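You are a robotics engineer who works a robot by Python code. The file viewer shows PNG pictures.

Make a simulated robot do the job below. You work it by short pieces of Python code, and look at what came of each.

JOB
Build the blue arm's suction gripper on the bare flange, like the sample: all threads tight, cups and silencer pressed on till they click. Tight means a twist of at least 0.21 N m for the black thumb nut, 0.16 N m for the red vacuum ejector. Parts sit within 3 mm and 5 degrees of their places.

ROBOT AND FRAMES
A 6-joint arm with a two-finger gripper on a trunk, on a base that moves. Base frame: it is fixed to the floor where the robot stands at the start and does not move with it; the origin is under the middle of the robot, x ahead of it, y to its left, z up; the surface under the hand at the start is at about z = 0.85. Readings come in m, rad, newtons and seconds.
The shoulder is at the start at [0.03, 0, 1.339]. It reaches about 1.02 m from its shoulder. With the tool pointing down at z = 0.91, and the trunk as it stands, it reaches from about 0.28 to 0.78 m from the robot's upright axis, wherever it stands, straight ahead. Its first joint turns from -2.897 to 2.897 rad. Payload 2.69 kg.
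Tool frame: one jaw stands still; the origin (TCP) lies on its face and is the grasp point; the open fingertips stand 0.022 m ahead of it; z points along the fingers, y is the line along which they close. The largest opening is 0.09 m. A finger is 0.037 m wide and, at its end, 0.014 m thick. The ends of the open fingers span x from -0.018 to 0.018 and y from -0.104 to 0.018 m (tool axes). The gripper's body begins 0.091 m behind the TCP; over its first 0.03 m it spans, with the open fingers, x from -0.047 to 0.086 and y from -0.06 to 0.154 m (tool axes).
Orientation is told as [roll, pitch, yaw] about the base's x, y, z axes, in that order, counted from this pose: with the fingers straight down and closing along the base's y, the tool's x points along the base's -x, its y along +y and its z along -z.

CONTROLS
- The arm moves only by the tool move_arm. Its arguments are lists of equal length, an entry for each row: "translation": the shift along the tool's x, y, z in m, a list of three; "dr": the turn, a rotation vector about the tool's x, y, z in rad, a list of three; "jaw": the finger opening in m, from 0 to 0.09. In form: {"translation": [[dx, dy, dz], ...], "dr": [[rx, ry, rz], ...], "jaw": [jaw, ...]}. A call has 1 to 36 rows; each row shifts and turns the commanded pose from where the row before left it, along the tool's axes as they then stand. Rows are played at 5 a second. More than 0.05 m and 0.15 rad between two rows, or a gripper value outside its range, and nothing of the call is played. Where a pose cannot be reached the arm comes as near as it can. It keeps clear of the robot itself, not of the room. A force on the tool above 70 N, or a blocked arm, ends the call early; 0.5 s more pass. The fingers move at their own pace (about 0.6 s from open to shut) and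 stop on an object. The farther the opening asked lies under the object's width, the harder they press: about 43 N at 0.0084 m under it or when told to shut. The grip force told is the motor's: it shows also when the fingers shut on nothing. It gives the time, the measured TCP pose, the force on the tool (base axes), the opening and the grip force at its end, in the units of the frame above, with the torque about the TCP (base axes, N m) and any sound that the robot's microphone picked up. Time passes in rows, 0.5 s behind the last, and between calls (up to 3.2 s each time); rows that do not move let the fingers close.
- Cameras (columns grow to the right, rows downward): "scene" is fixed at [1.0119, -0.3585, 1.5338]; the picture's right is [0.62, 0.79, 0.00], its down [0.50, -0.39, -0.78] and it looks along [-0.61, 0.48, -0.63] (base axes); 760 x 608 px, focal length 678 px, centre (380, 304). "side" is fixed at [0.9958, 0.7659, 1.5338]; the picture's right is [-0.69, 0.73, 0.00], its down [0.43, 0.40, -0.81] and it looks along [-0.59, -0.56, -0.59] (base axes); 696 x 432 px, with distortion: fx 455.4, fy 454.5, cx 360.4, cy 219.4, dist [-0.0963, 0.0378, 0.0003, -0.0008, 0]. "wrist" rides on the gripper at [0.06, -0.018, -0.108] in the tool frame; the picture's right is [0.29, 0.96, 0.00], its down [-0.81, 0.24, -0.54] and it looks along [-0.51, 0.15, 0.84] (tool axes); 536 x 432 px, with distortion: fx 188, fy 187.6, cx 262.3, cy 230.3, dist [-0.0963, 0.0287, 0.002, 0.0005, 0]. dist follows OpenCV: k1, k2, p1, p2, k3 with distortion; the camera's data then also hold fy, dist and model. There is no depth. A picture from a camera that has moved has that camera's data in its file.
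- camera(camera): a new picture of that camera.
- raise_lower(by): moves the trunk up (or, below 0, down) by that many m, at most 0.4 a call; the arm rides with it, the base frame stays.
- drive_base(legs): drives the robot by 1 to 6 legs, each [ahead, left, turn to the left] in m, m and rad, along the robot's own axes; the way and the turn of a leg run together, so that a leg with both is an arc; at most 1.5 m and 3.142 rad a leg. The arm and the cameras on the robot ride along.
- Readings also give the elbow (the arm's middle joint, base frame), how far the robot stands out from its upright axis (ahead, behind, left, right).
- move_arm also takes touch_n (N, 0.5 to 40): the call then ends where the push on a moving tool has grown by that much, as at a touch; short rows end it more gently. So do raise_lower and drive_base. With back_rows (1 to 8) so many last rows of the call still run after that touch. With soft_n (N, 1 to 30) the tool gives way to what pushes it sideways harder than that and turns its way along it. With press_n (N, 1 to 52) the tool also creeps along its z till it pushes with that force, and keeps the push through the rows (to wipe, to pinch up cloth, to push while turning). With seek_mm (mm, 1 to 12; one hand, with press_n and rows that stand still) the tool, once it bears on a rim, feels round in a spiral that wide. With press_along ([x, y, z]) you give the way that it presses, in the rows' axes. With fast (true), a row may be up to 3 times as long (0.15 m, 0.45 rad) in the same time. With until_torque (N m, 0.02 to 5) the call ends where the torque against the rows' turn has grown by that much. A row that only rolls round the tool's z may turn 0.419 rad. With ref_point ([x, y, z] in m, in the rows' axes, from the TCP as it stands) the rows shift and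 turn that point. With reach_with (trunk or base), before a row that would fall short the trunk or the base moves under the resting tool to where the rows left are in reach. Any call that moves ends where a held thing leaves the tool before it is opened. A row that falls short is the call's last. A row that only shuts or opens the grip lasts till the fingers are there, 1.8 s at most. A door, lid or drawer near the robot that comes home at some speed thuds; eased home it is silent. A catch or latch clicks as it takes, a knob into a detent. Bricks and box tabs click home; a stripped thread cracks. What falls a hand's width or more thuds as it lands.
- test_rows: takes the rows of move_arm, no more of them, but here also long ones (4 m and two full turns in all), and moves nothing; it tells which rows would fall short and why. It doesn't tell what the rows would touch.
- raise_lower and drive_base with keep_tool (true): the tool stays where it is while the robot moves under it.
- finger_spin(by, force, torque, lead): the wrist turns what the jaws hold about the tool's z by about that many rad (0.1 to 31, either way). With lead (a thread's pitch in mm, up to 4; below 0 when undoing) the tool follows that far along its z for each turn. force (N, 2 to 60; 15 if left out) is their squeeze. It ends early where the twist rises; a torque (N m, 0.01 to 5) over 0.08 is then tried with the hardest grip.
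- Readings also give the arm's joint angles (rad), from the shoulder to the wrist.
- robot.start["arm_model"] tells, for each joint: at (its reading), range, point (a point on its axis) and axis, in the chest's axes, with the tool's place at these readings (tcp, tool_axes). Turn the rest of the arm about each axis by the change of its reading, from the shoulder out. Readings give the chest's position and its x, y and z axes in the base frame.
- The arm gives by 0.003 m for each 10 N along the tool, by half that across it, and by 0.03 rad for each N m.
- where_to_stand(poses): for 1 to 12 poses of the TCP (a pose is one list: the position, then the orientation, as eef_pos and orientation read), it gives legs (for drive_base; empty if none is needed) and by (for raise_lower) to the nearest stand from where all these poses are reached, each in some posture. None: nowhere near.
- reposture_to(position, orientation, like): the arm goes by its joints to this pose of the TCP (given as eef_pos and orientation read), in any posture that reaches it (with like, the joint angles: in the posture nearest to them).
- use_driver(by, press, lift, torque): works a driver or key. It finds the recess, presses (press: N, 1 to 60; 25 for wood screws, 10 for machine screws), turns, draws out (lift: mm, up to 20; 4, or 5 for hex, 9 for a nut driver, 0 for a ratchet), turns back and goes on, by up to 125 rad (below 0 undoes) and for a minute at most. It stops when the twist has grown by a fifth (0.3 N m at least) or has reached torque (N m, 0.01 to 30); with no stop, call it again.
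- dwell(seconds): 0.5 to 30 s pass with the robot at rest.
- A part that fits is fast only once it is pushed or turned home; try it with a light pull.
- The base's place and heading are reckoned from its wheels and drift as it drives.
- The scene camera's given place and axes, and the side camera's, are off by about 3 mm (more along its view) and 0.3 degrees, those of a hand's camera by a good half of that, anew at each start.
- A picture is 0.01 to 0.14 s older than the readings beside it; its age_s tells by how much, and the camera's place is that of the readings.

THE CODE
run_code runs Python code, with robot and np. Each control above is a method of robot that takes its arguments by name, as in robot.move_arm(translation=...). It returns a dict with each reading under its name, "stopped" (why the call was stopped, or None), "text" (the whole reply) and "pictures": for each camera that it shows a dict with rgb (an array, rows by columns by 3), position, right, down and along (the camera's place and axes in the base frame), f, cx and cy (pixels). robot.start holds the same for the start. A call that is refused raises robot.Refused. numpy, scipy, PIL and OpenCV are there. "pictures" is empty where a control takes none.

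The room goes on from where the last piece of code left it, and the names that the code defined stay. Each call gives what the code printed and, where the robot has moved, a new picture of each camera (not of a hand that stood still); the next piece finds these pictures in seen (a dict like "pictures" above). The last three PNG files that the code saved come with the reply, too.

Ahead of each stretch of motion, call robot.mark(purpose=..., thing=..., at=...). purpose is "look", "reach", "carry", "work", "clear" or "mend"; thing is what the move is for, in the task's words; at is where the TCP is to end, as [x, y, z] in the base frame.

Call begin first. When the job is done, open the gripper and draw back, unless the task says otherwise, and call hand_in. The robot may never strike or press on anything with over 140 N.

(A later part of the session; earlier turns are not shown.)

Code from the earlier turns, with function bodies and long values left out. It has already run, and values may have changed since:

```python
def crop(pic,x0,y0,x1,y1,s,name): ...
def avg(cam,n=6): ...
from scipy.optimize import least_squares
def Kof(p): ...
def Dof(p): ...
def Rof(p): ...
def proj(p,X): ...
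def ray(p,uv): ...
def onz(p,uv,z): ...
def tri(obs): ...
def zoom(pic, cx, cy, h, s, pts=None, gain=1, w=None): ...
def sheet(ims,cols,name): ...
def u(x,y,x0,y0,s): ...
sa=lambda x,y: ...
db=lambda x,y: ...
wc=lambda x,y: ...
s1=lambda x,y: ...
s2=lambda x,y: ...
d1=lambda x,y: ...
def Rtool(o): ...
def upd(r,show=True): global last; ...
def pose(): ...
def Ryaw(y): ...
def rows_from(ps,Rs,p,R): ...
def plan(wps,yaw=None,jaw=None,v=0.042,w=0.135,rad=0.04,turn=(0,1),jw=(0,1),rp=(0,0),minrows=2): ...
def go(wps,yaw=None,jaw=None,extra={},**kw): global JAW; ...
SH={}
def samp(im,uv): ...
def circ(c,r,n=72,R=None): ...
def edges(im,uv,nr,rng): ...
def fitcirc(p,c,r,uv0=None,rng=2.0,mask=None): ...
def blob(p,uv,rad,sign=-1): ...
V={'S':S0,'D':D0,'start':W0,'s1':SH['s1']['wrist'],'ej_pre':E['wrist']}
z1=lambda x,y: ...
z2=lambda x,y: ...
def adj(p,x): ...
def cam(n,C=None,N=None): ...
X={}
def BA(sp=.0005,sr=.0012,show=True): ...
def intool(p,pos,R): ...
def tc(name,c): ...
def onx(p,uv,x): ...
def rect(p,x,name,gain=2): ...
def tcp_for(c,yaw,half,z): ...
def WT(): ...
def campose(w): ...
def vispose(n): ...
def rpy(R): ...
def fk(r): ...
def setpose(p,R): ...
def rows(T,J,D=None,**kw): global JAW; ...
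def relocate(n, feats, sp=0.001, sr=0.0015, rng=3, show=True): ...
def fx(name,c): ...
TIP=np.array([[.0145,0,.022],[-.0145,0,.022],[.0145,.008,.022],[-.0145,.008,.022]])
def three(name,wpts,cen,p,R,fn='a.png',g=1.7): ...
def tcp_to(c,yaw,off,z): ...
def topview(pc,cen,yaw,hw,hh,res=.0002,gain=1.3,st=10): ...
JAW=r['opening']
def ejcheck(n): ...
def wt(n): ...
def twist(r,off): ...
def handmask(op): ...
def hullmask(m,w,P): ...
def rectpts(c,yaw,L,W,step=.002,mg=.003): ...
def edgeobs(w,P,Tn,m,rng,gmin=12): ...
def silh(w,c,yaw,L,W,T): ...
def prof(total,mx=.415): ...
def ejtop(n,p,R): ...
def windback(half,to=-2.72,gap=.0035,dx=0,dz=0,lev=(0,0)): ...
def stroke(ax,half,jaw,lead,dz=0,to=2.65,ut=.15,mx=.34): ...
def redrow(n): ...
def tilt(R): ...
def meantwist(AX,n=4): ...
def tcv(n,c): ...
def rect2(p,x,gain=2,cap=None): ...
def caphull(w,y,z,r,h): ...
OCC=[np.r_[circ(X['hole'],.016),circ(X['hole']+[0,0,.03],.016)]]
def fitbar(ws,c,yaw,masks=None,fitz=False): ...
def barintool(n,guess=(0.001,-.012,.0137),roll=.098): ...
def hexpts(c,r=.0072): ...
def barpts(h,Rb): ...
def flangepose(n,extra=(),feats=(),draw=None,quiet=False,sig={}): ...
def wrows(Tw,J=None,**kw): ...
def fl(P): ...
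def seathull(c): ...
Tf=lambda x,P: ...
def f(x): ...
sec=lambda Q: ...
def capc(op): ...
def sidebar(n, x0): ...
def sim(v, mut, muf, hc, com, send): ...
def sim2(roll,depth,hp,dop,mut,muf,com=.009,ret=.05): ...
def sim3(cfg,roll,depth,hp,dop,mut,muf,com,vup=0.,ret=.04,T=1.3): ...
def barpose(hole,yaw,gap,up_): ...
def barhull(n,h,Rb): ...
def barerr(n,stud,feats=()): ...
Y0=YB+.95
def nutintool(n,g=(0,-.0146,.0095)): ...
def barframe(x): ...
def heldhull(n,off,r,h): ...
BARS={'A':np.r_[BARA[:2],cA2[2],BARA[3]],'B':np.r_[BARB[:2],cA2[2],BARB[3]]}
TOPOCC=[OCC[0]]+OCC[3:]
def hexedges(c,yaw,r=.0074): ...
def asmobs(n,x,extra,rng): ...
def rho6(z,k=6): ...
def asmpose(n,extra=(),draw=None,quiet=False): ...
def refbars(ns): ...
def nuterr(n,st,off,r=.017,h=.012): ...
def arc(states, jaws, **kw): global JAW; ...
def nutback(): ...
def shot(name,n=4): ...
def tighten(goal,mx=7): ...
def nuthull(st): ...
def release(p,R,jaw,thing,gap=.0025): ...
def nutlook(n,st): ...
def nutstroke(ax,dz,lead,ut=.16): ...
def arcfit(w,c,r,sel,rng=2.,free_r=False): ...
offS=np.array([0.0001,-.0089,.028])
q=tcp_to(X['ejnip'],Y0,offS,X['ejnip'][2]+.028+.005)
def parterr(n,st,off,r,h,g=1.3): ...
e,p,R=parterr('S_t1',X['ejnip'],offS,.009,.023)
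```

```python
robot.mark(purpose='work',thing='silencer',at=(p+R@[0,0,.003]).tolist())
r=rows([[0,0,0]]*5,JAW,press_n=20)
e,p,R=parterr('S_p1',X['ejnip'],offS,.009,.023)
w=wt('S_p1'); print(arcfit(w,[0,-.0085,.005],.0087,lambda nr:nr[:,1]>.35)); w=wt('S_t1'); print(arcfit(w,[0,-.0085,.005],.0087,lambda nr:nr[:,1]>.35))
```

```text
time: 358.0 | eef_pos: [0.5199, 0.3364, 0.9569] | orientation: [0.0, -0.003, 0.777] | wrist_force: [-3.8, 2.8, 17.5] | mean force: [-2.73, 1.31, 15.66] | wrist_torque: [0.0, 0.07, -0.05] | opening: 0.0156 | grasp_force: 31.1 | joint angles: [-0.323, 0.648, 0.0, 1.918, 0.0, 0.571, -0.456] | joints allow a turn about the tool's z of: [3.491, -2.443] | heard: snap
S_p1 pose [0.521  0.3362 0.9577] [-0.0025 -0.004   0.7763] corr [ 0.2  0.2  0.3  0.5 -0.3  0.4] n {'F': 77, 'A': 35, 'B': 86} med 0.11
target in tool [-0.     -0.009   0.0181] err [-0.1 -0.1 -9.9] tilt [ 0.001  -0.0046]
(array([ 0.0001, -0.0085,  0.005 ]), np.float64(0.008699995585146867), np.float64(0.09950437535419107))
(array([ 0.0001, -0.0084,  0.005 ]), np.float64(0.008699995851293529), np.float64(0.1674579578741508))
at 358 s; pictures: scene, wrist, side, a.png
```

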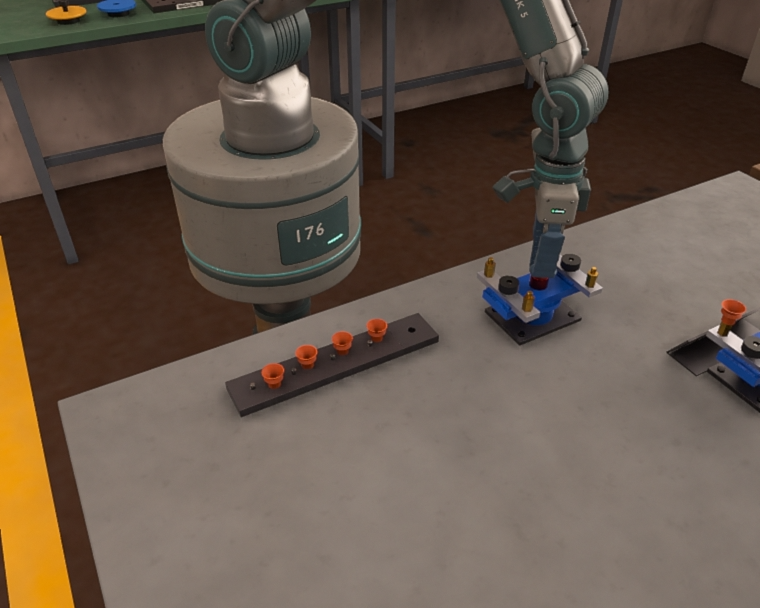

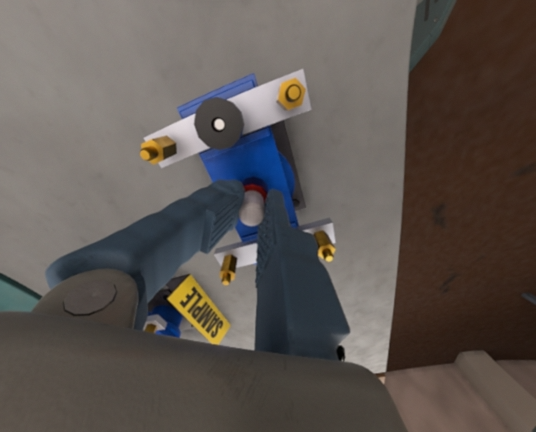

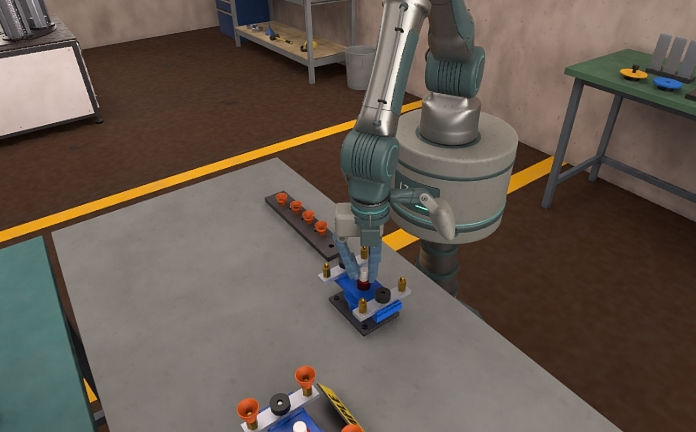

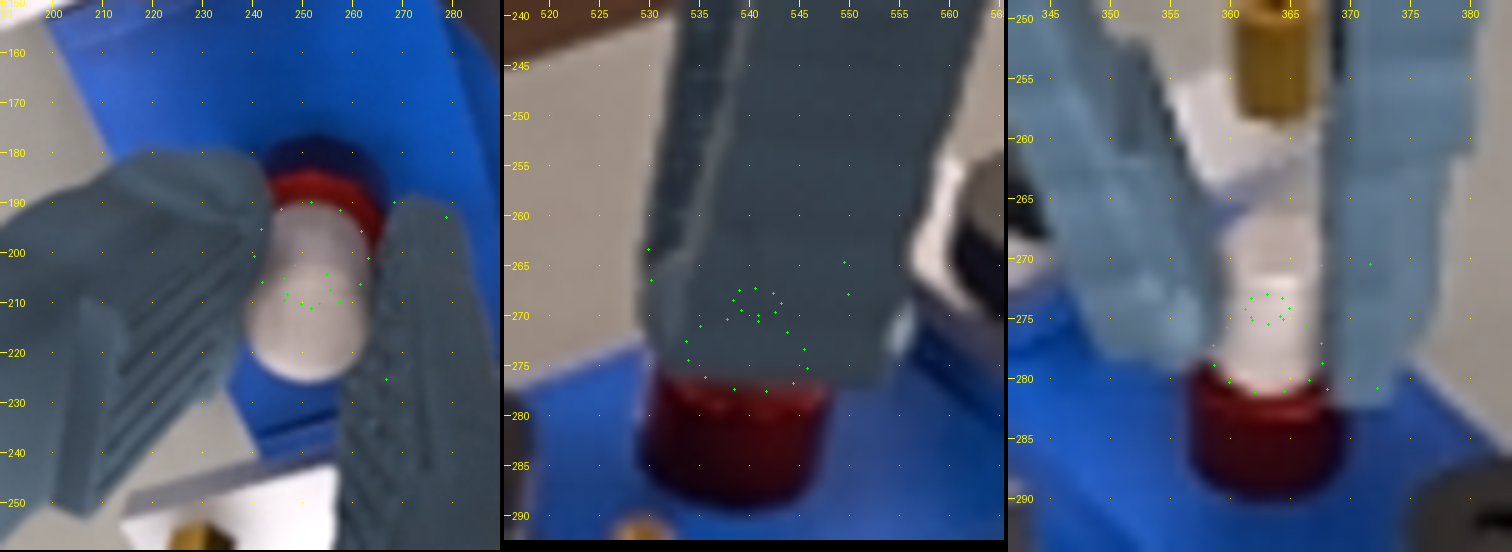

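```python
robot.mark(purpose='work',thing='silencer',at=p.tolist())
r=rows([[0,0,0]]*5,JAW,press_n=3,press_along=[0,0,-1])
e,p,R=parterr('S_pull',X['ejnip'],offS,.009,.023)
```

```text
time: 359.4 | eef_pos: [0.5192, 0.3365, 0.9617] | orientation: [0.0, -0.003, 0.778] | wrist_force: [1.2, 0.2, -0.7] | mean force: [-0.98, 0.88, 1.88] | wrist_torque: [0.0, 0.0, -0.01] | opening: 0.0156 | grasp_force: 31.1 | joint angles: [-0.325, 0.63, 0.0, 1.927, 0.0, 0.579, -0.456] | joints allow a turn about the tool's z of: [3.491, -2.443] | heard: pop
S_pull pose [0.521  0.3357 0.9628] [-0.0022 -0.0024  0.7783] corr [-0.9  0.3  0.2  0.5  0.4 -0.4] n {'F': 78, 'A': 36, 'B': 89} med 0.1
target in tool [-0.0004 -0.0086  0.0233] err [-0.5  0.3 -4.7] tilt [ 0.0002 -0.0033]
at 359 s; pictures: scene, wrist, side, a.png
```

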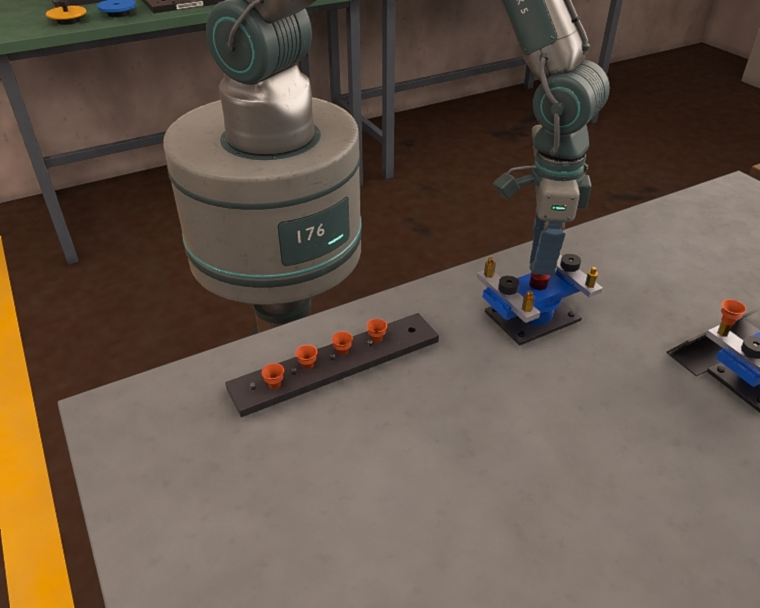

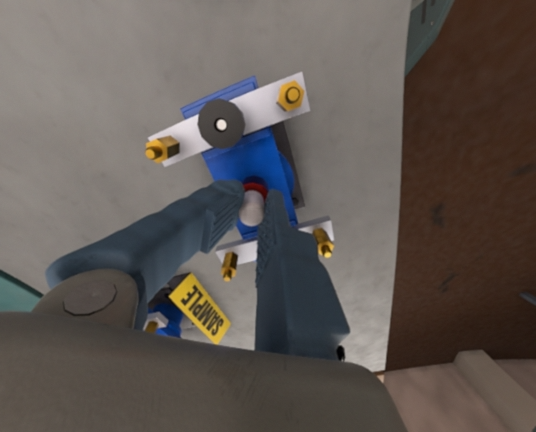

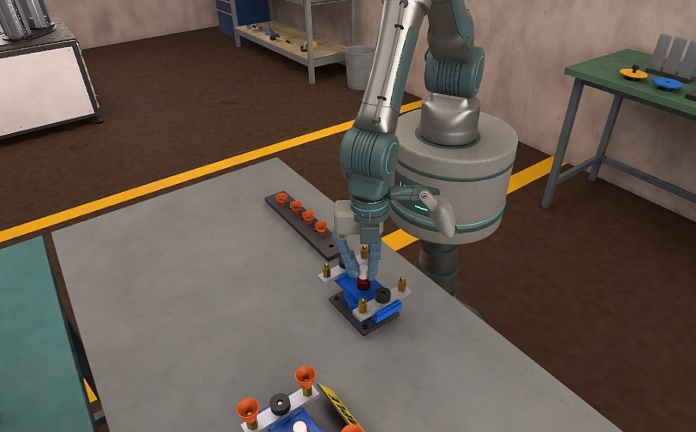

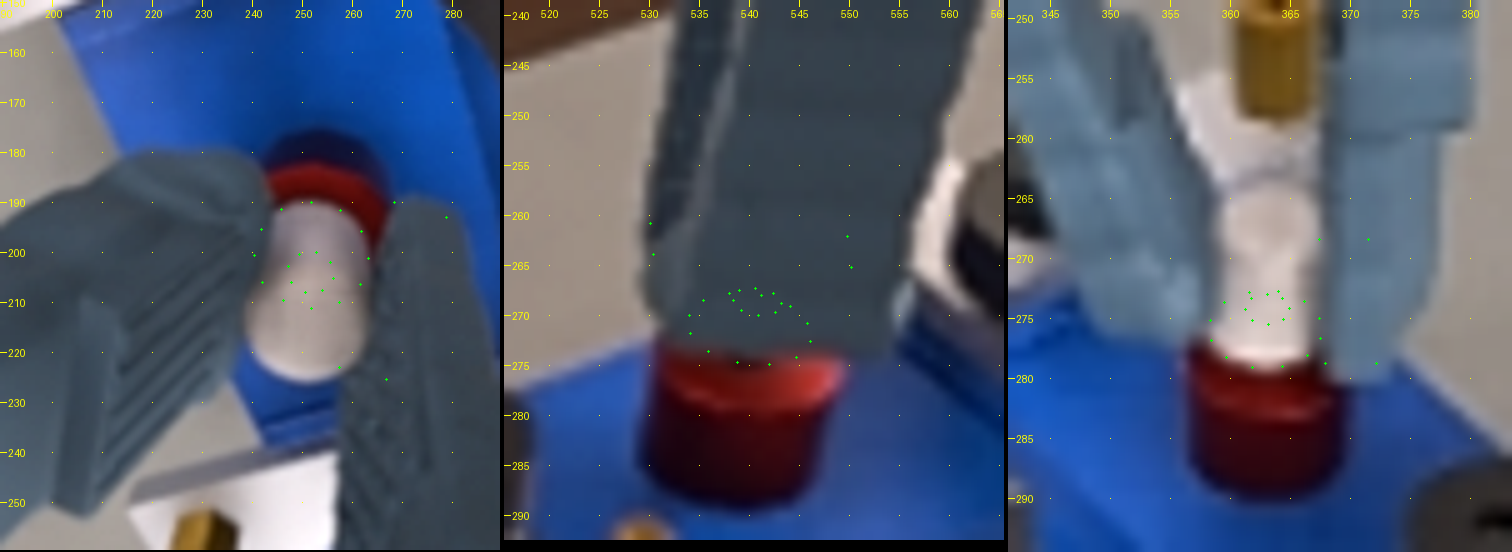

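```python
robot.mark(purpose='mend',thing='silencer',at=(p+R@[0,0,-.0065]).tolist())
rows([[-.0002,0,-.003],[0,0,-.0035]],JAW)
e,p,R=parterr('S_up',X['ejnip'],offS,.009,.023)
if np.linalg.norm(e[:2])<.0015:
    robot.mark(purpose='mend',thing='silencer',at=(p+R@[e[0],e[1],e[2]+.01]).tolist())
    dz=e[2]+.0085
    r=rows([[e[0]*.6,e[1]*.6,.001]]+[[0,0,(dz-.001)/3]]*3,JAW,touch_n=5)
    e,p,R=parterr('S_t2',X['ejnip'],offS,.009,.023)
    if e[2]<-.005:
        robot.mark(purpose='work',thing='silencer',at=(p+R@[0,0,e[2]+.01]).tolist())
        r=rows([[0,0,0]]*6,JAW,press_n=20)
        e,p,R=parterr('S_p2',X['ejnip'],offS,.009,.023)
```

```text
time: 360.1 | eef_pos: [0.5213, 0.3348, 0.9699] | orientation: [0.0, -0.003, 0.778] | wrist_force: [-0.3, 0.0, 0.0] | wrist_torque: [-0.01, 0.01, 0.01] | opening: 0.0156 | grasp_force: 31.4 | joint angles: [-0.323, 0.618, 0.0, 1.922, 0.0, 0.595, -0.456] | joints allow a turn about the tool's z of: [3.491, -2.443]
S_up pose [0.5212 0.3361 0.9702] [-0.0033 -0.0027  0.7774] corr [-0.4  0.7  0.7  0.7 -0.2  0.2] n {'F': 79, 'A': 40, 'B': 90} med 0.11
target in tool [ 0.     -0.0087  0.0306] err [-0.1  0.2  2.6] tilt [-0.0005 -0.0042]
time: 361.3 | eef_pos: [0.521, 0.3358, 0.9588] | orientation: [0.001, -0.001, 0.778] | wrist_force: [0.7, 0.1, 0.0] | wrist_torque: [0.02, 0.03, 0.04] | opening: 0.0156 | grasp_force: 31.2 | joint angles: [-0.325, 0.639, 0.0, 1.923, 0.0, 0.574, -0.456] | joints allow a turn about the tool's z of: [3.491, -2.443]
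S_t2 pose [0.5209 0.3362 0.9596] [-0.0014  0.0002  0.7774] corr [-0.3  1.1 -0.3  0.9 -0.3  0.6] n {'F': 76, 'A': 35, 'B': 88} med 0.1
target in tool [-0.0002 -0.009   0.0201] err [-0.3 -0.1 -7.9] tilt [-0.0011 -0.0008]
time: 362.7 | eef_pos: [0.5208, 0.3366, 0.958] | orientation: [-0.002, -0.002, 0.779] | wrist_force: [-5.7, -1.3, 18.5] | mean force: [-3.1, -0.6, 17.21] | wrist_torque: [-0.04, 0.09, -0.07] | opening: 0.0156 | grasp_force: 30.4 | joint angles: [-0.325, 0.648, 0.0, 1.915, 0.0, 0.574, -0.454] | joints allow a turn about the tool's z of: [3.491, -2.443] | heard: snap
S_p2 pose [0.5211 0.3363 0.9576] [-0.0019 -0.0006  0.7763] corr [-0.7 -0.1 -0.5  0.4 -0.1  0.4] n {'F': 76, 'A': 34, 'B': 86} med 0.19
target in tool [ 0.     -0.009   0.0181] err [-0.1 -0.1 -9.9] tilt [-0.001  -0.0018]
at 363 s; pictures: scene, wrist, side, a.png
```

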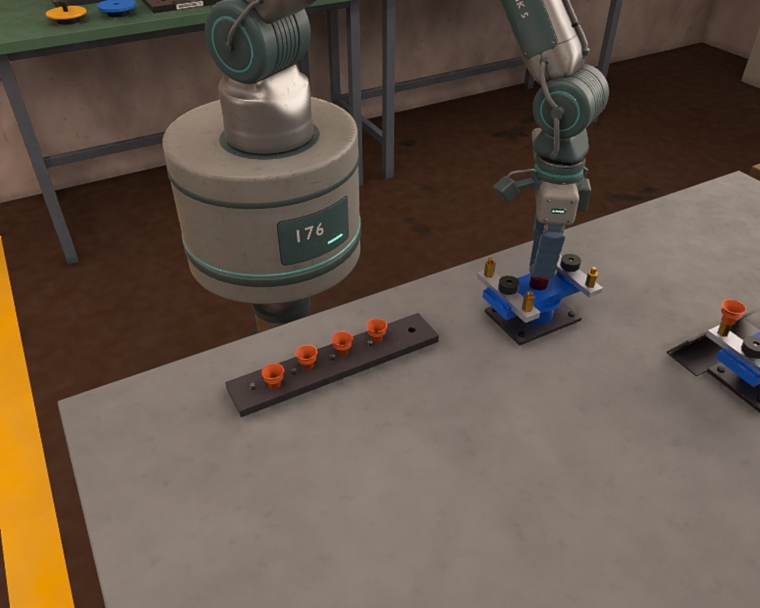

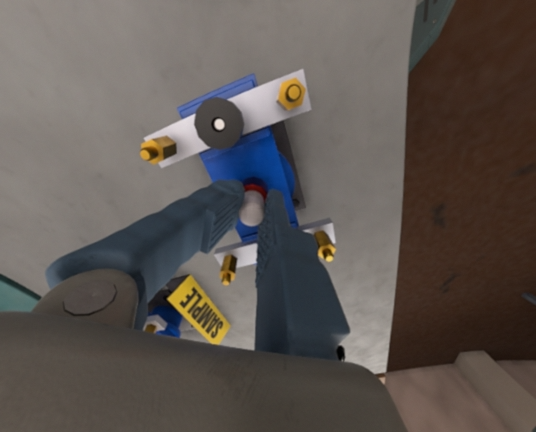

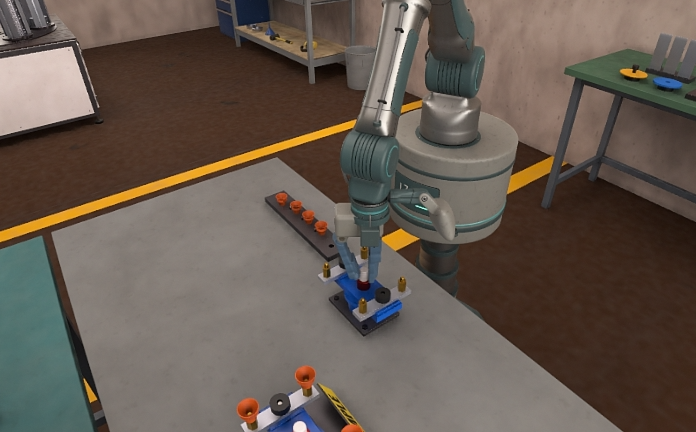

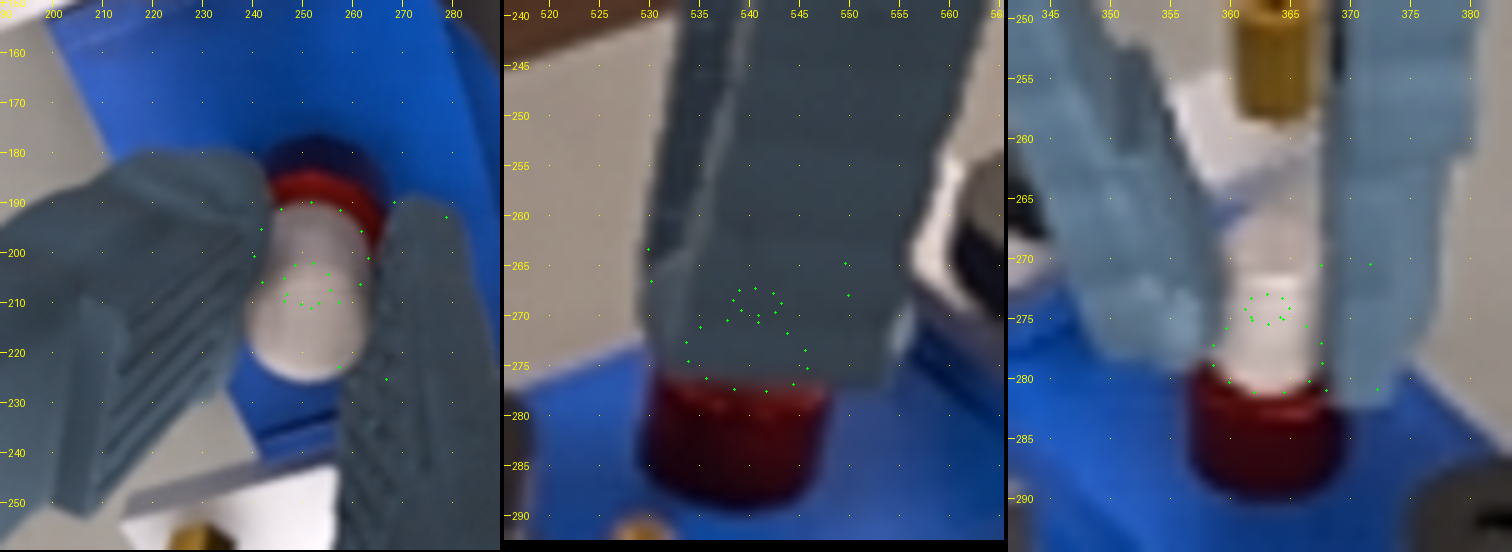

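```python
robot.mark(purpose='work',thing='silencer',at=p.tolist())
r=rows([[0,0,-.0007]]+[[0,0,0]]*3,JAW)
fz=r['mean force'][2]; print(fz)
if fz>3:
    d=fz*.0003*.85
    r=rows([[0,0,-d/2]]*2+[[0,0,0]]*3,JAW); print(d,r['mean force'])
```

```text
time: 363.6 | eef_pos: [0.5208, 0.3366, 0.9581] | orientation: [-0.002, -0.002, 0.779] | wrist_force: [-4.5, -0.4, 19.4] | mean force: [-4.14, -0.29, 17.99] | wrist_torque: [-0.02, 0.08, -0.08] | opening: 0.0158 | grasp_force: 32.2 | joint angles: [-0.325, 0.648, 0.0, 1.916, 0.0, 0.574, -0.454] | joints allow a turn about the tool's z of: [3.491, -2.443]
17.99
time: 364.7 | eef_pos: [0.5208, 0.3365, 0.9581] | orientation: [0.0, -0.004, 0.779] | wrist_force: [-1.4, 2.0, 5.7] | mean force: [-1.47, 1.62, 6.0] | wrist_torque: [0.05, 0.02, -0.02] | opening: 0.0158 | grasp_force: 32.5 | joint angles: [-0.323, 0.644, 0.0, 1.922, 0.005, 0.571, -0.459] | joints allow a turn about the tool's z of: [3.491, -2.443]
0.004587449999999999 [-1.47, 1.62, 6.0]
at 365 s; pictures: scene, wrist, side
```

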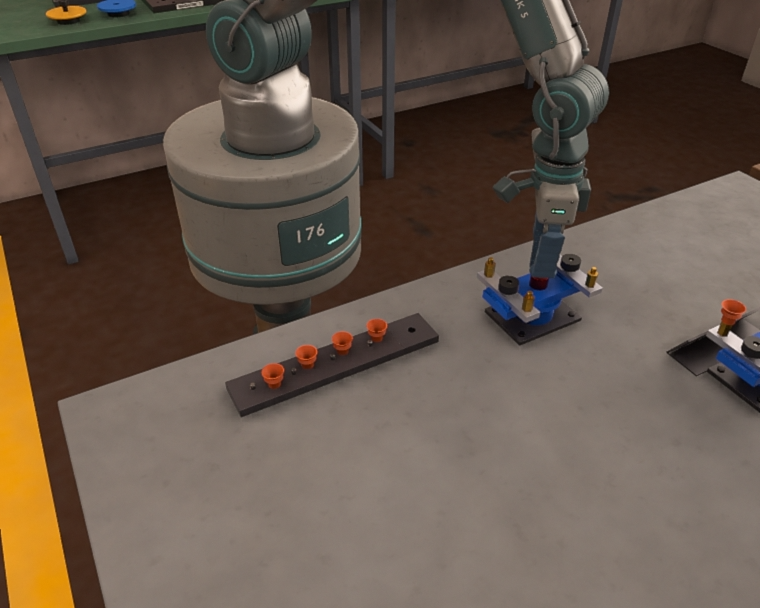

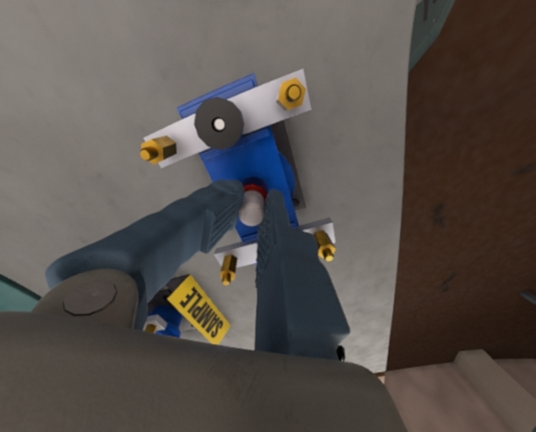

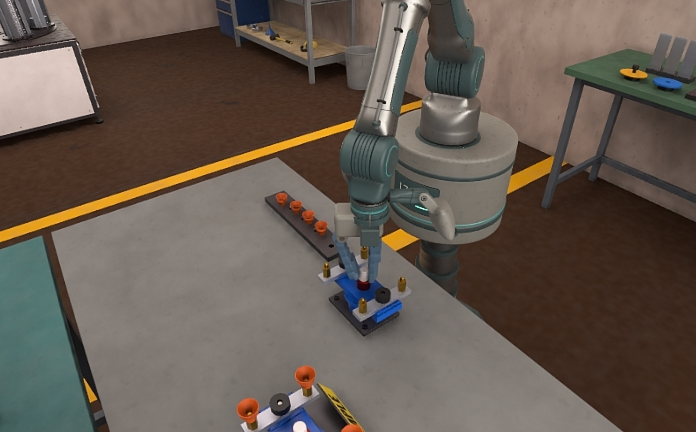

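```python
r=rows([[0,0,-.002],[0,0,-.0012]]+[[0,0,0]]*3,JAW)
e,p,R=parterr('S_pull2',X['ejnip'],offS,.009,.023)
```

```text
time: 365.8 | eef_pos: [0.5208, 0.3365, 0.9582] | orientation: [0.003, -0.003, 0.779] | wrist_force: [3.9, -0.5, -1.9] | mean force: [2.88, 0.24, -1.72] | wrist_torque: [0.13, 0.09, 0.02] | opening: 0.0158 | grasp_force: 32.1 | joint angles: [-0.323, 0.641, 0.0, 1.927, 0.007, 0.569, -0.463] | joints allow a turn about the tool's z of: [3.491, -2.443]
S_pull2 pose [0.5212 0.3362 0.9579] [ 0.0023 -0.0017  0.7775] corr [ 1.1  0.1 -0.1  0.5 -0.6  0.2] n {'F': 79, 'A': 34, 'B': 86} med 0.11
target in tool [ 0.0001 -0.0089  0.0183] err [-0.  -0.  -9.7] tilt [0.0028 0.0004]
at 366 s; pictures: scene, wrist, side, a.png
```

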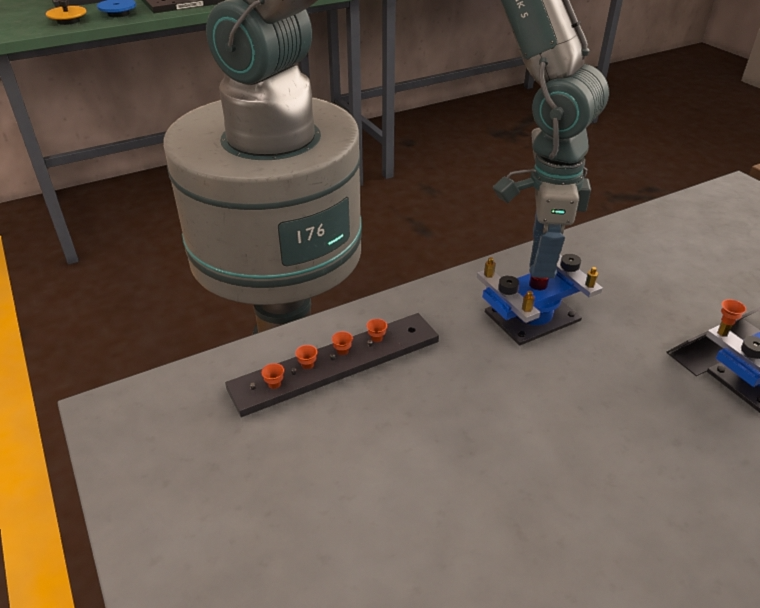

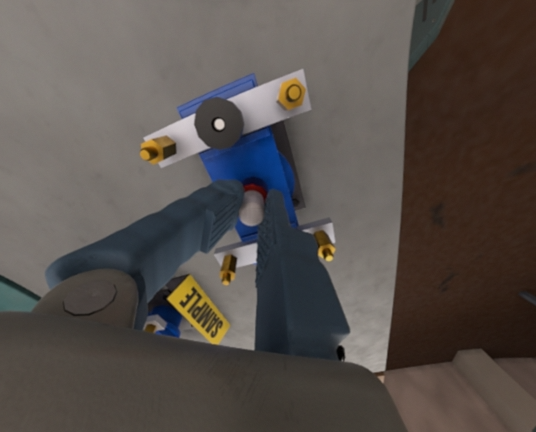

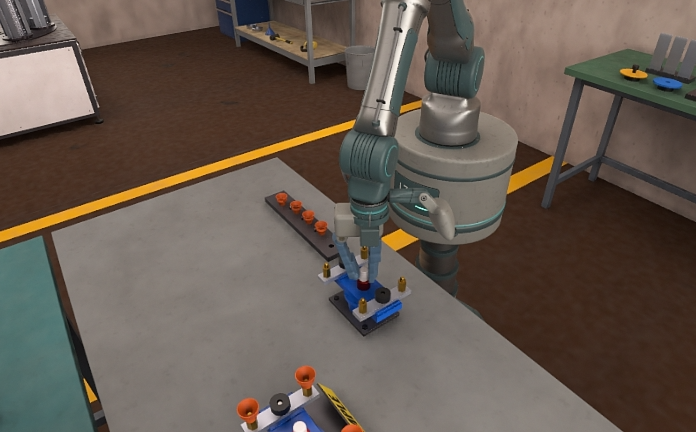

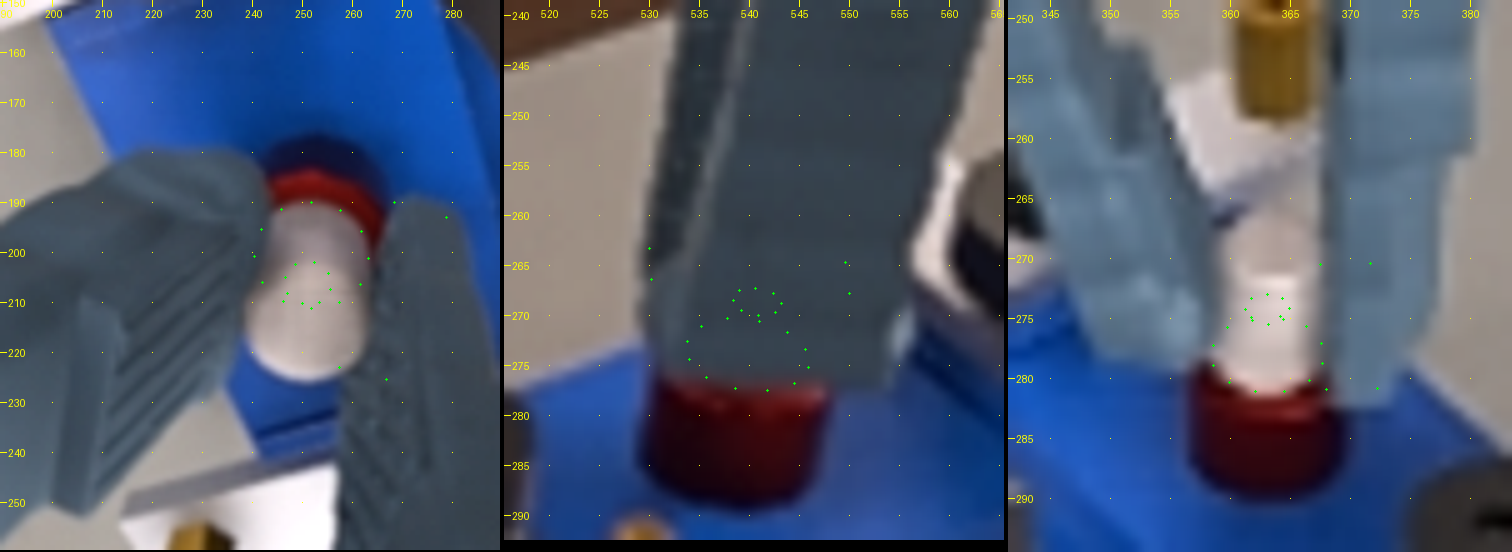

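```python
refbars(['S_hov','S_t1','S_p1','S_pull','S_up','S_t2','S_p2','S_pull2'])
print(BARS)
ims=[]
for n,k in (('S_pre','cup4'),('S_at','cup4'),('S_pre','cup3')):
    w=cam(n); u=proj(w,X[k]-[0,0,.008])[0]; hh=50 if k=='cup3' else 40
    ims.append(zoom(V[n],u[0],u[1],hh,5 if k=='cup3' else 6,None,1.2))
S,D=fx('S_pull2','scene'),fx('S_pull2','side')
ims.append(zoom(S,*proj(S,X['cup1']-[0,0,.012])[0],20,12,None,1.2))
ims.append(zoom(S,730,316,20,12,None,1.2))
ims.append(zoom(D,305,382,20,12,None,1.2))
sheet(ims,3,'a.png'); print(list(SH.keys()))
```

```text
bars [0.0004 0.0005 0.    ] -0.009211507236533467 [ 0.0003 -0.0005  0.    ] -5.5713278831026614e-05
{'A': array([ 0.5375,  0.3876,  0.9196, -0.1787]), 'B': array([ 0.5179,  0.2722,  0.9196, -0.1696])}
['start', 's1', 'ej_pre', 'ej_pre2', 'ej_grip', 'ej_hov', 'ej_hov2', 'ej_t', 'ej_s1', 'ej_g2', 'ej_b1', 'ej_s2', 'ej_b3', 'ej_s3', 'ej_b4', 'ej_s4', 'ej_b5', 'ej_s5', 'ej_b6', 'ej_s6', 'ej_tight', 'A_pre', 'A_pre2', 'A_t', 'A_hov', 'A_h2', 'A_h3', 'A_h4', 'A_rel', 'A_rel2', 'B_pre', 'B_g', 'B_t', 'B_up', 'B_up2', 'B_up3', 'B_s1', 'B_s2', 'B_s3', 'B_s4', 'B_pre2', 'B_t2', 'B_g2', 'B_hov', 'B_h2', 'B_h3', 'B_rel', 'N1_pre', 'N1_g', 'N1_hov', 'N1_h2', 'N1_h3', 'N1_b0', 'N1_b1', 'N1_b2', 'N1_b', 'N1_tight', 'N2_pre', 'N2_g', 'N2_hov', 'N2_h2', 'N2_h3', 'N2_h4', 'N2_b', 'N2_tight', 'S_pre', 'S_at', 'S_grip', 'S_hov', 'S_t1', 'S_p1', 'S_pull', 'S_up', 'S_t2', 'S_p2', 'S_pull2']
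at 366 s; pictures: a.png
```

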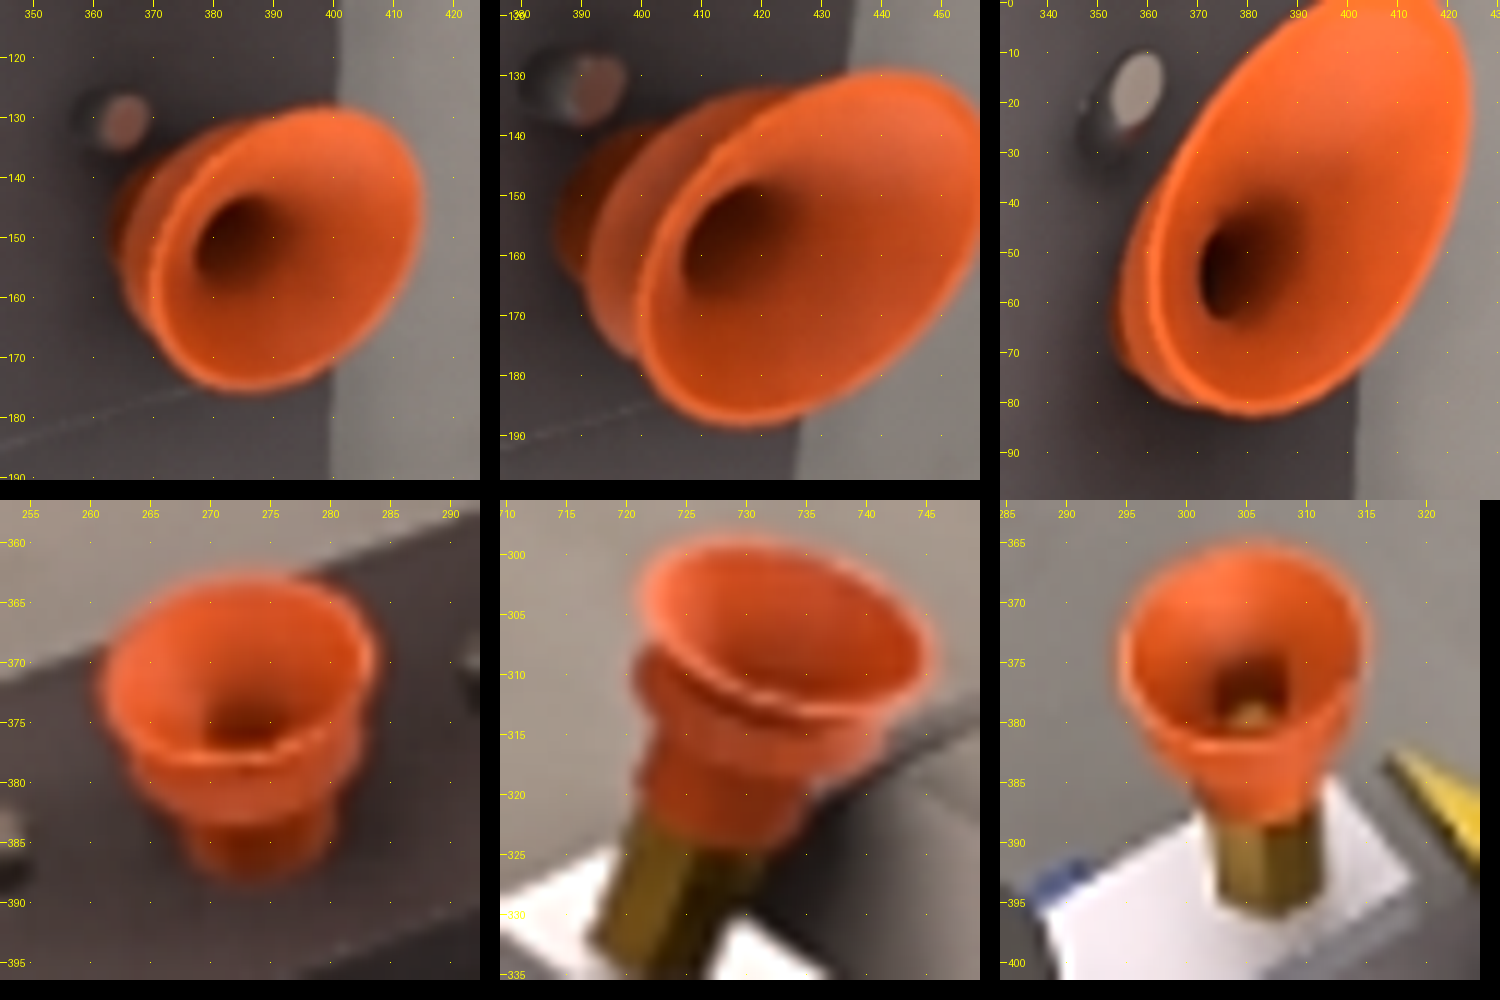

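```python
def prof_overlay(prof,fn='a.png'):
    ims=[]
    views=[(cam('S_pre'),X['cup4'],40,6),(cam('S_at'),X['cup4'],40,6),(cam('S_at'),X['cup3'],60,4),(fx('S_pull2','scene'),X['cup1'],20,12),(fx('S_pull2','scene'),X['cup4'],20,12),(cam('ej_grip') if 'ej_grip' in V else cam('S_grip'),X['cup4'],40,6)]
    for w,c,hh,s in views:
        P=np.concatenate([circ(c-[0,0,d],r,36) for r,d in prof]); u=proj(w,c-[0,0,.01])[0]
        ims.append(zoom(w,u[0],u[1],hh,s,proj(w,P),1.2))
    sheet(ims,3,fn)
# hand-picked edge points
obsB=[(cam('S_at'),X['cup4'],[(391,161),(393,152),(398,144),(405,137.5),(413,133.7),(421,132.5),(392,169),(397,176)]),
      (cam('S_pre'),X['cup4'],[(365,155),(366.3,147),(370,140),(376,134),(383,130.7),(366,161.5)]),
      (fx('S_pull2','scene'),X['cup1'],[(273,383.2),(268,382.7),(264.3,380.2),(279,381.7),(282.2,378)])]
obsN=[(cam('S_at'),X['cup4'],[(385.7,155),(387,148.5),(391,142.5),(397,138.8),(387.5,161.5)]),
      (cam('S_pre'),X['cup4'],[(362.8,149),(364.5,142.5)]),
      (fx('S_pull2','scene'),X['cup1'],[(274,388.2),(269,387),(279,386),(280.4,383),(267.6,384.5)])]
def fitring(obs,x0):
    def f(x):
        o=[]
        for w,c,pts in obs:
            uv=proj(w,circ(c-[0,0,x[1]],x[0],720))
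            for q in pts:
                dd=np.linalg.norm(uv-q,axis=1); k=dd.argmin(); o.append(dd[k]*np.sign(np.dot(q-uv[k],uv[k]-uv.mean(0))))
        return np.array(o)
    s=least_squares(f,x0,x_scale=1e-3,diff_step=1e-2); print(s.x,np.round(s.fun,1)); return s.x
b=fitring(obsB,[.0125,.011]); nk=fitring(obsN,[.008,.026])
prof_overlay([(.015,0),b,nk])
```

```text
[0.0128 0.0117] [-0.2  0.4  0.5  0.6  0.3 -0.1 -0.4 -0.  -0.4 -0.5 -0.4 -0.2 -0.1  0.5
 -0.3 -0.2  0.   0.1  0. ]
[0.0084 0.0253] [-0.3  0.3  0.7  0.6 -0.6 -0.6 -0.5 -0.   0.2 -0.   0.1  0.3]
at 366 s; pictures: a.png
```

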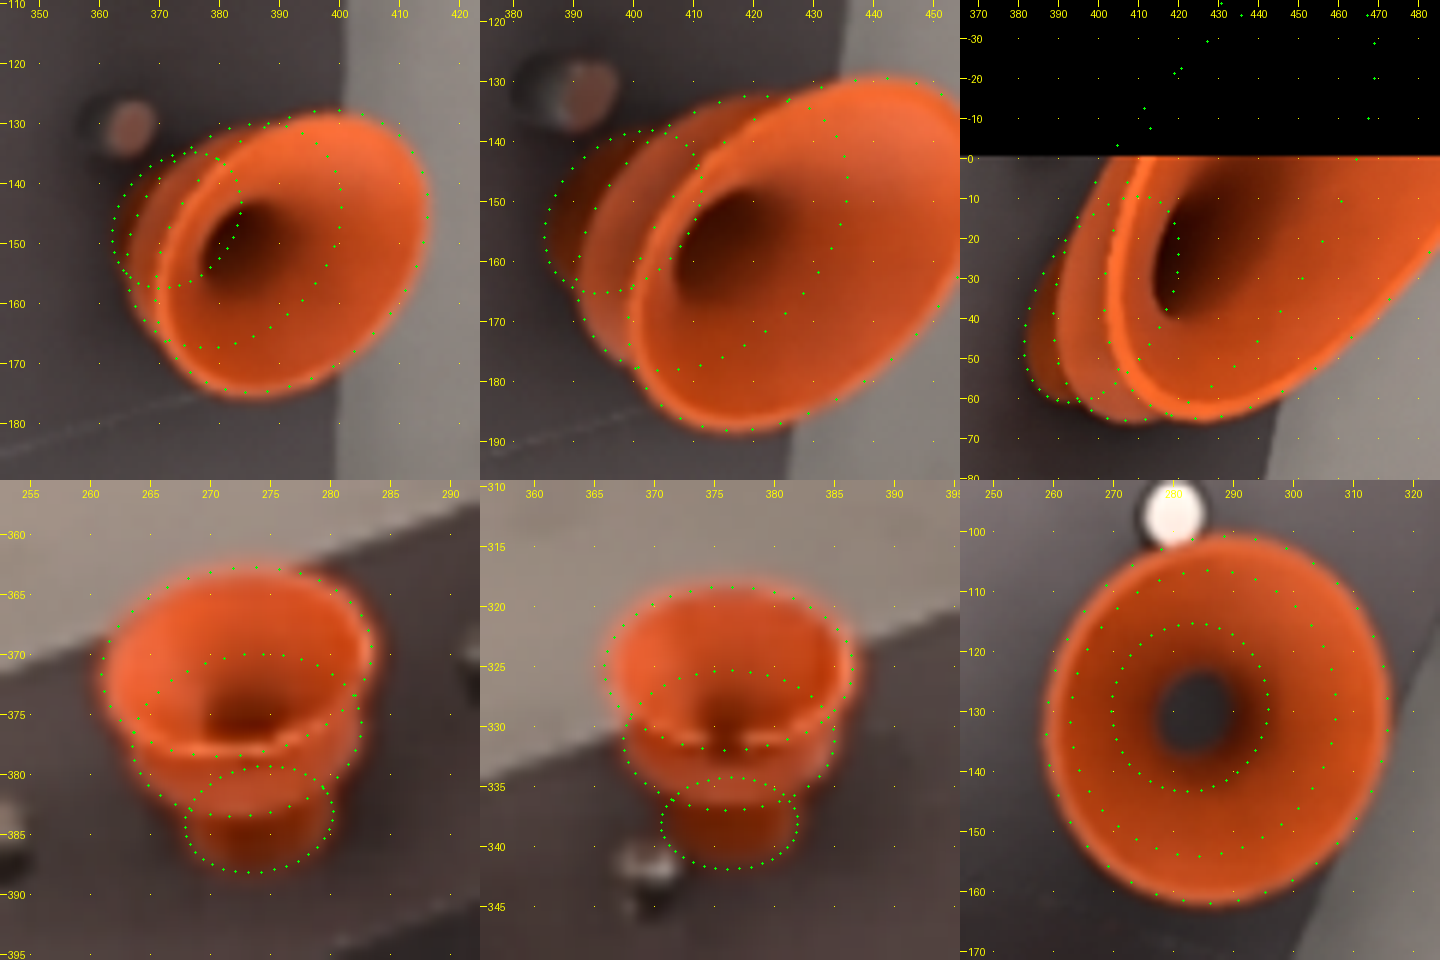

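```python
print(TIP)
S=fx('S_pull2','scene')
pg4=tri([(cam('S_pre'),(365,131)),(cam('S_at'),(392.5,133.5)),(cam('ej_grip'),(279.8,97))]); print('peg4',pg4)
pg4=np.array(pg4[0]) if isinstance(pg4,tuple) else np.array(pg4)
zoom(S,320,357,45,7,None,1.5,w=100).save('a.png')
for k in ('cup1','cup2','cup3','cup4'):
    c,rr,ee=fitcirc(S,X[k],.015); print(k,X[k],onz(S,c,X[k][2]),rr)
for b in 'AB':
    c=BARS[b][:3]; u=np.array([np.cos(BARS[b][3]),np.sin(BARS[b][3]),0])
    for s,kk in ((-1,'n'),(1,'f')):
        new=c+s*.046*u+[0,0,.03]; print(b+kk,X['nip'+b+kk],new); X['nip'+b+kk]=new
ims=[]
for n in ('S_hov','S_p2'):
  for k in ('nipBn','nipBf','nipAn','nipAf'):
    w=cam(n); P=np.r_[circ(X[k],.0035,16),circ(X[k]-[0,0,.008],.0035,8),circ(X[k]-[0,0,.008],.0075,16)]
    ims.append(zoom(w,*proj(w,X[k]-[0,0,.01])[0],18,10,proj(w,P),1.2))
sheet(ims,4,'b.png')
```

```text
[[ 0.0145  0.      0.022 ]
 [-0.0145  0.      0.022 ]
 [ 0.0145  0.008   0.022 ]
 [-0.0145  0.008   0.022 ]]
peg4 (array([0.4345, 0.0816, 0.8708]), [array([ 0.2, -0.2]), array([ 0.2, -0.4]), array([-0.6,  0.5])])
cup1 [ 0.4141 -0.0686  0.8866] [ 0.4147 -0.0685  0.8866] 0.015189917638964897
cup2 [ 0.4119 -0.0133  0.8866] [ 0.4126 -0.0131  0.8866] 0.014680463558000357
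cup3 [0.4197 0.0422 0.8867] [0.4201 0.0426 0.8867] 0.014705779498191178
cup4 [0.4281 0.0984 0.8868] [0.4287 0.0984 0.8868] 0.014694948806280115
An [0.4924 0.3956 0.9496] [0.4923 0.3958 0.9496]
Af [0.583  0.3792 0.9496] [0.5828 0.3794 0.9496]
Bn [0.4724 0.2795 0.9496] [0.4725 0.2799 0.9496]
Bf [0.563  0.2639 0.9496] [0.5632 0.2644 0.9496]
at 366 s; pictures: a.png, b.png
```

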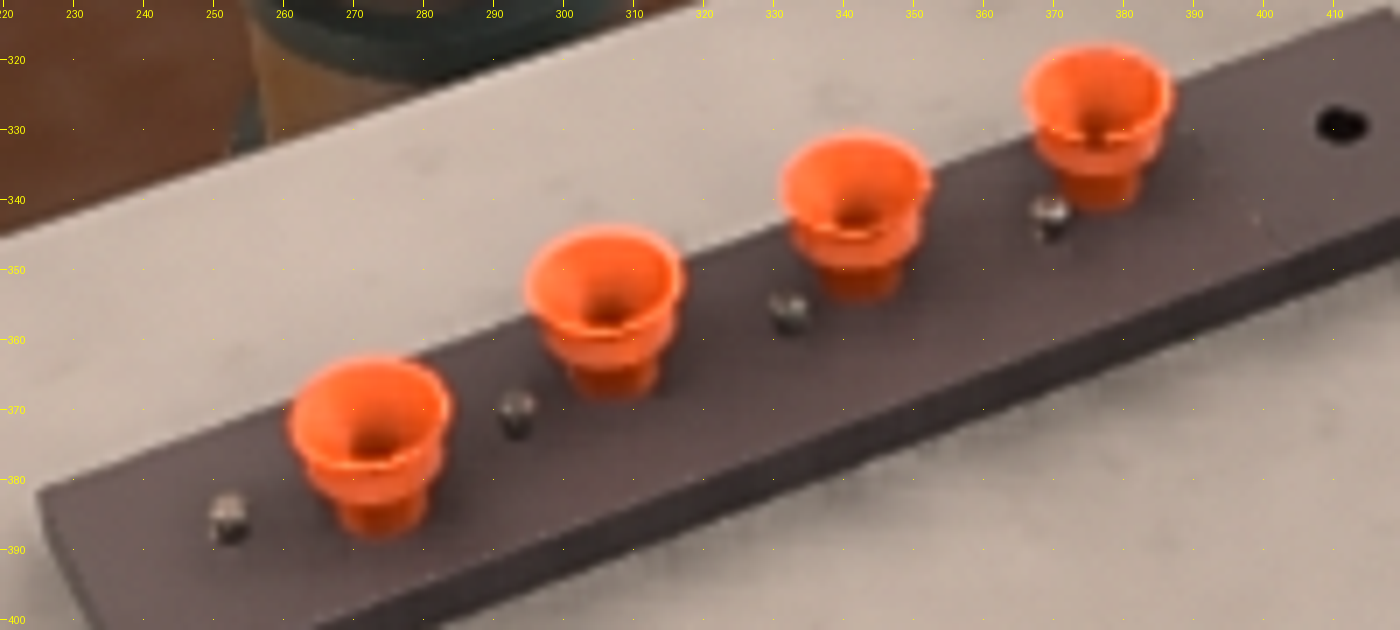

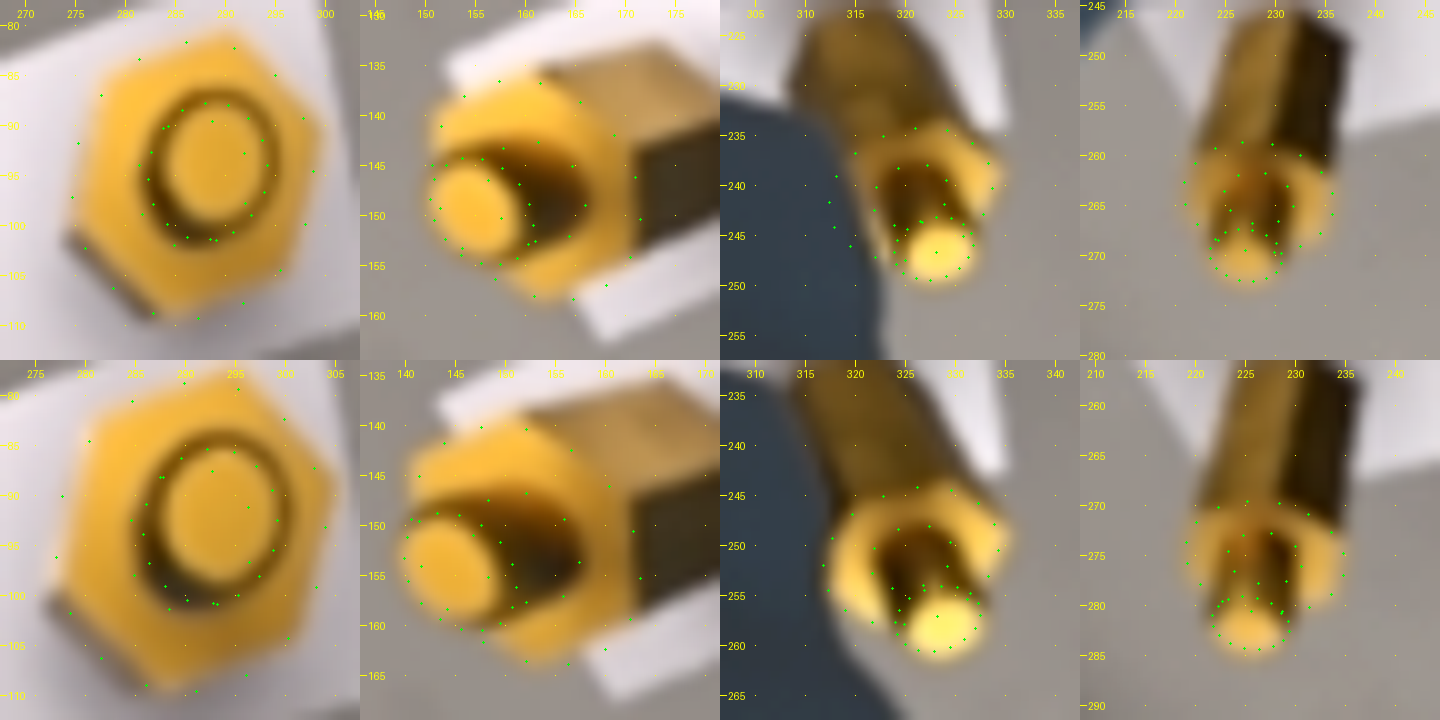

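```python
YC=1.43
silh_=np.r_[circ(X['ejseat'],.010,12),circ(X['ejseat']+[0,0,.024],.010,12)]
OCC.append(silh_); TOPOCC.append(silh_)
q0=release(p,R,.040,'silencer',gap=.003)
q=tcp_to(X['cup4'],YC,[0,-.019],X['cup4'][2]+.036)
robot.mark(purpose='reach',thing='suction cup',at=q.tolist())
go([[q0[0],q0[1],1.005],[.44,.18,1.0],q+[0,0,.03],q],yaw=YC,jaw=.040,rad=.022,turn=(.12,.85))
def cupin(n,c0,r=.015):
    w=wt(n); c,rr,ee=fitcirc(w,np.array(c0),r,rng=4); return onz(w,c,c0[2]),rr,ee
shot('C4_pre'); V['C4_pre']=SH['C4_pre']['wrist']
p,R=relocate('C4_pre',['cup4','cup3','cup2'])
h=(X['cup4']-p)@R; print(h,cupin('C4_pre',h))
three('C4_pre',circ(X['cup4'],.015,16),X['cup4'],p,R,g=1.2)
```

```text
time: 366.9 | eef_pos: [0.5186, 0.3385, 0.9581] | orientation: [-0.004, -0.004, 0.779] | wrist_force: [0.0, -0.4, 0.1] | wrist_torque: [-0.02, 0.03, -0.02] | opening: 0.0396 | grasp_force: 0.1 | joint angles: [-0.33, 0.637, 0.0, 1.93, -0.003, 0.565, -0.449] | joints allow a turn about the tool's z of: [3.491, -2.443]
time: 370.1 | eef_pos: [0.4117, 0.1, 0.9239] | orientation: [-0.001, 0.003, 1.432] | wrist_force: [-0.4, 0.4, 0.3] | wrist_torque: [-0.02, 0.03, 0.01] | opening: 0.0396 | grasp_force: 0.0 | joint angles: [0.183, 0.555, 0.0, 2.32, -0.012, 0.264, -1.604] | joints allow a turn about the tool's z of: [4.538, -1.396]
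   rows 11 err mm [ 2.4019 -1.0261  1.0603]
   cup4 [243.5 196.5] [0.57 0.37] 15.27 0.1
   cup3 [264.8 123.4] [0.78 0.5 ] 15.2 0.09
   cup2 [294.3  17.9] [ 0.76 -0.02] 15.22 0.19
C4_pre vis [0.4122 0.0992 0.9226] [0.0011 0.0041 1.4325] corr [-0.4 -0.4  0.3  0.   0.3 -0.2] res [-0.   0.  -0.1 -0.2  0.1  0.1]
[-0.0015 -0.0159  0.0358] (array([-0.0015, -0.0159,  0.0358]), np.float64(0.015255284477765026), np.float64(0.10698508076777798))
at 370 s; pictures: scene, wrist, side, a.png
```

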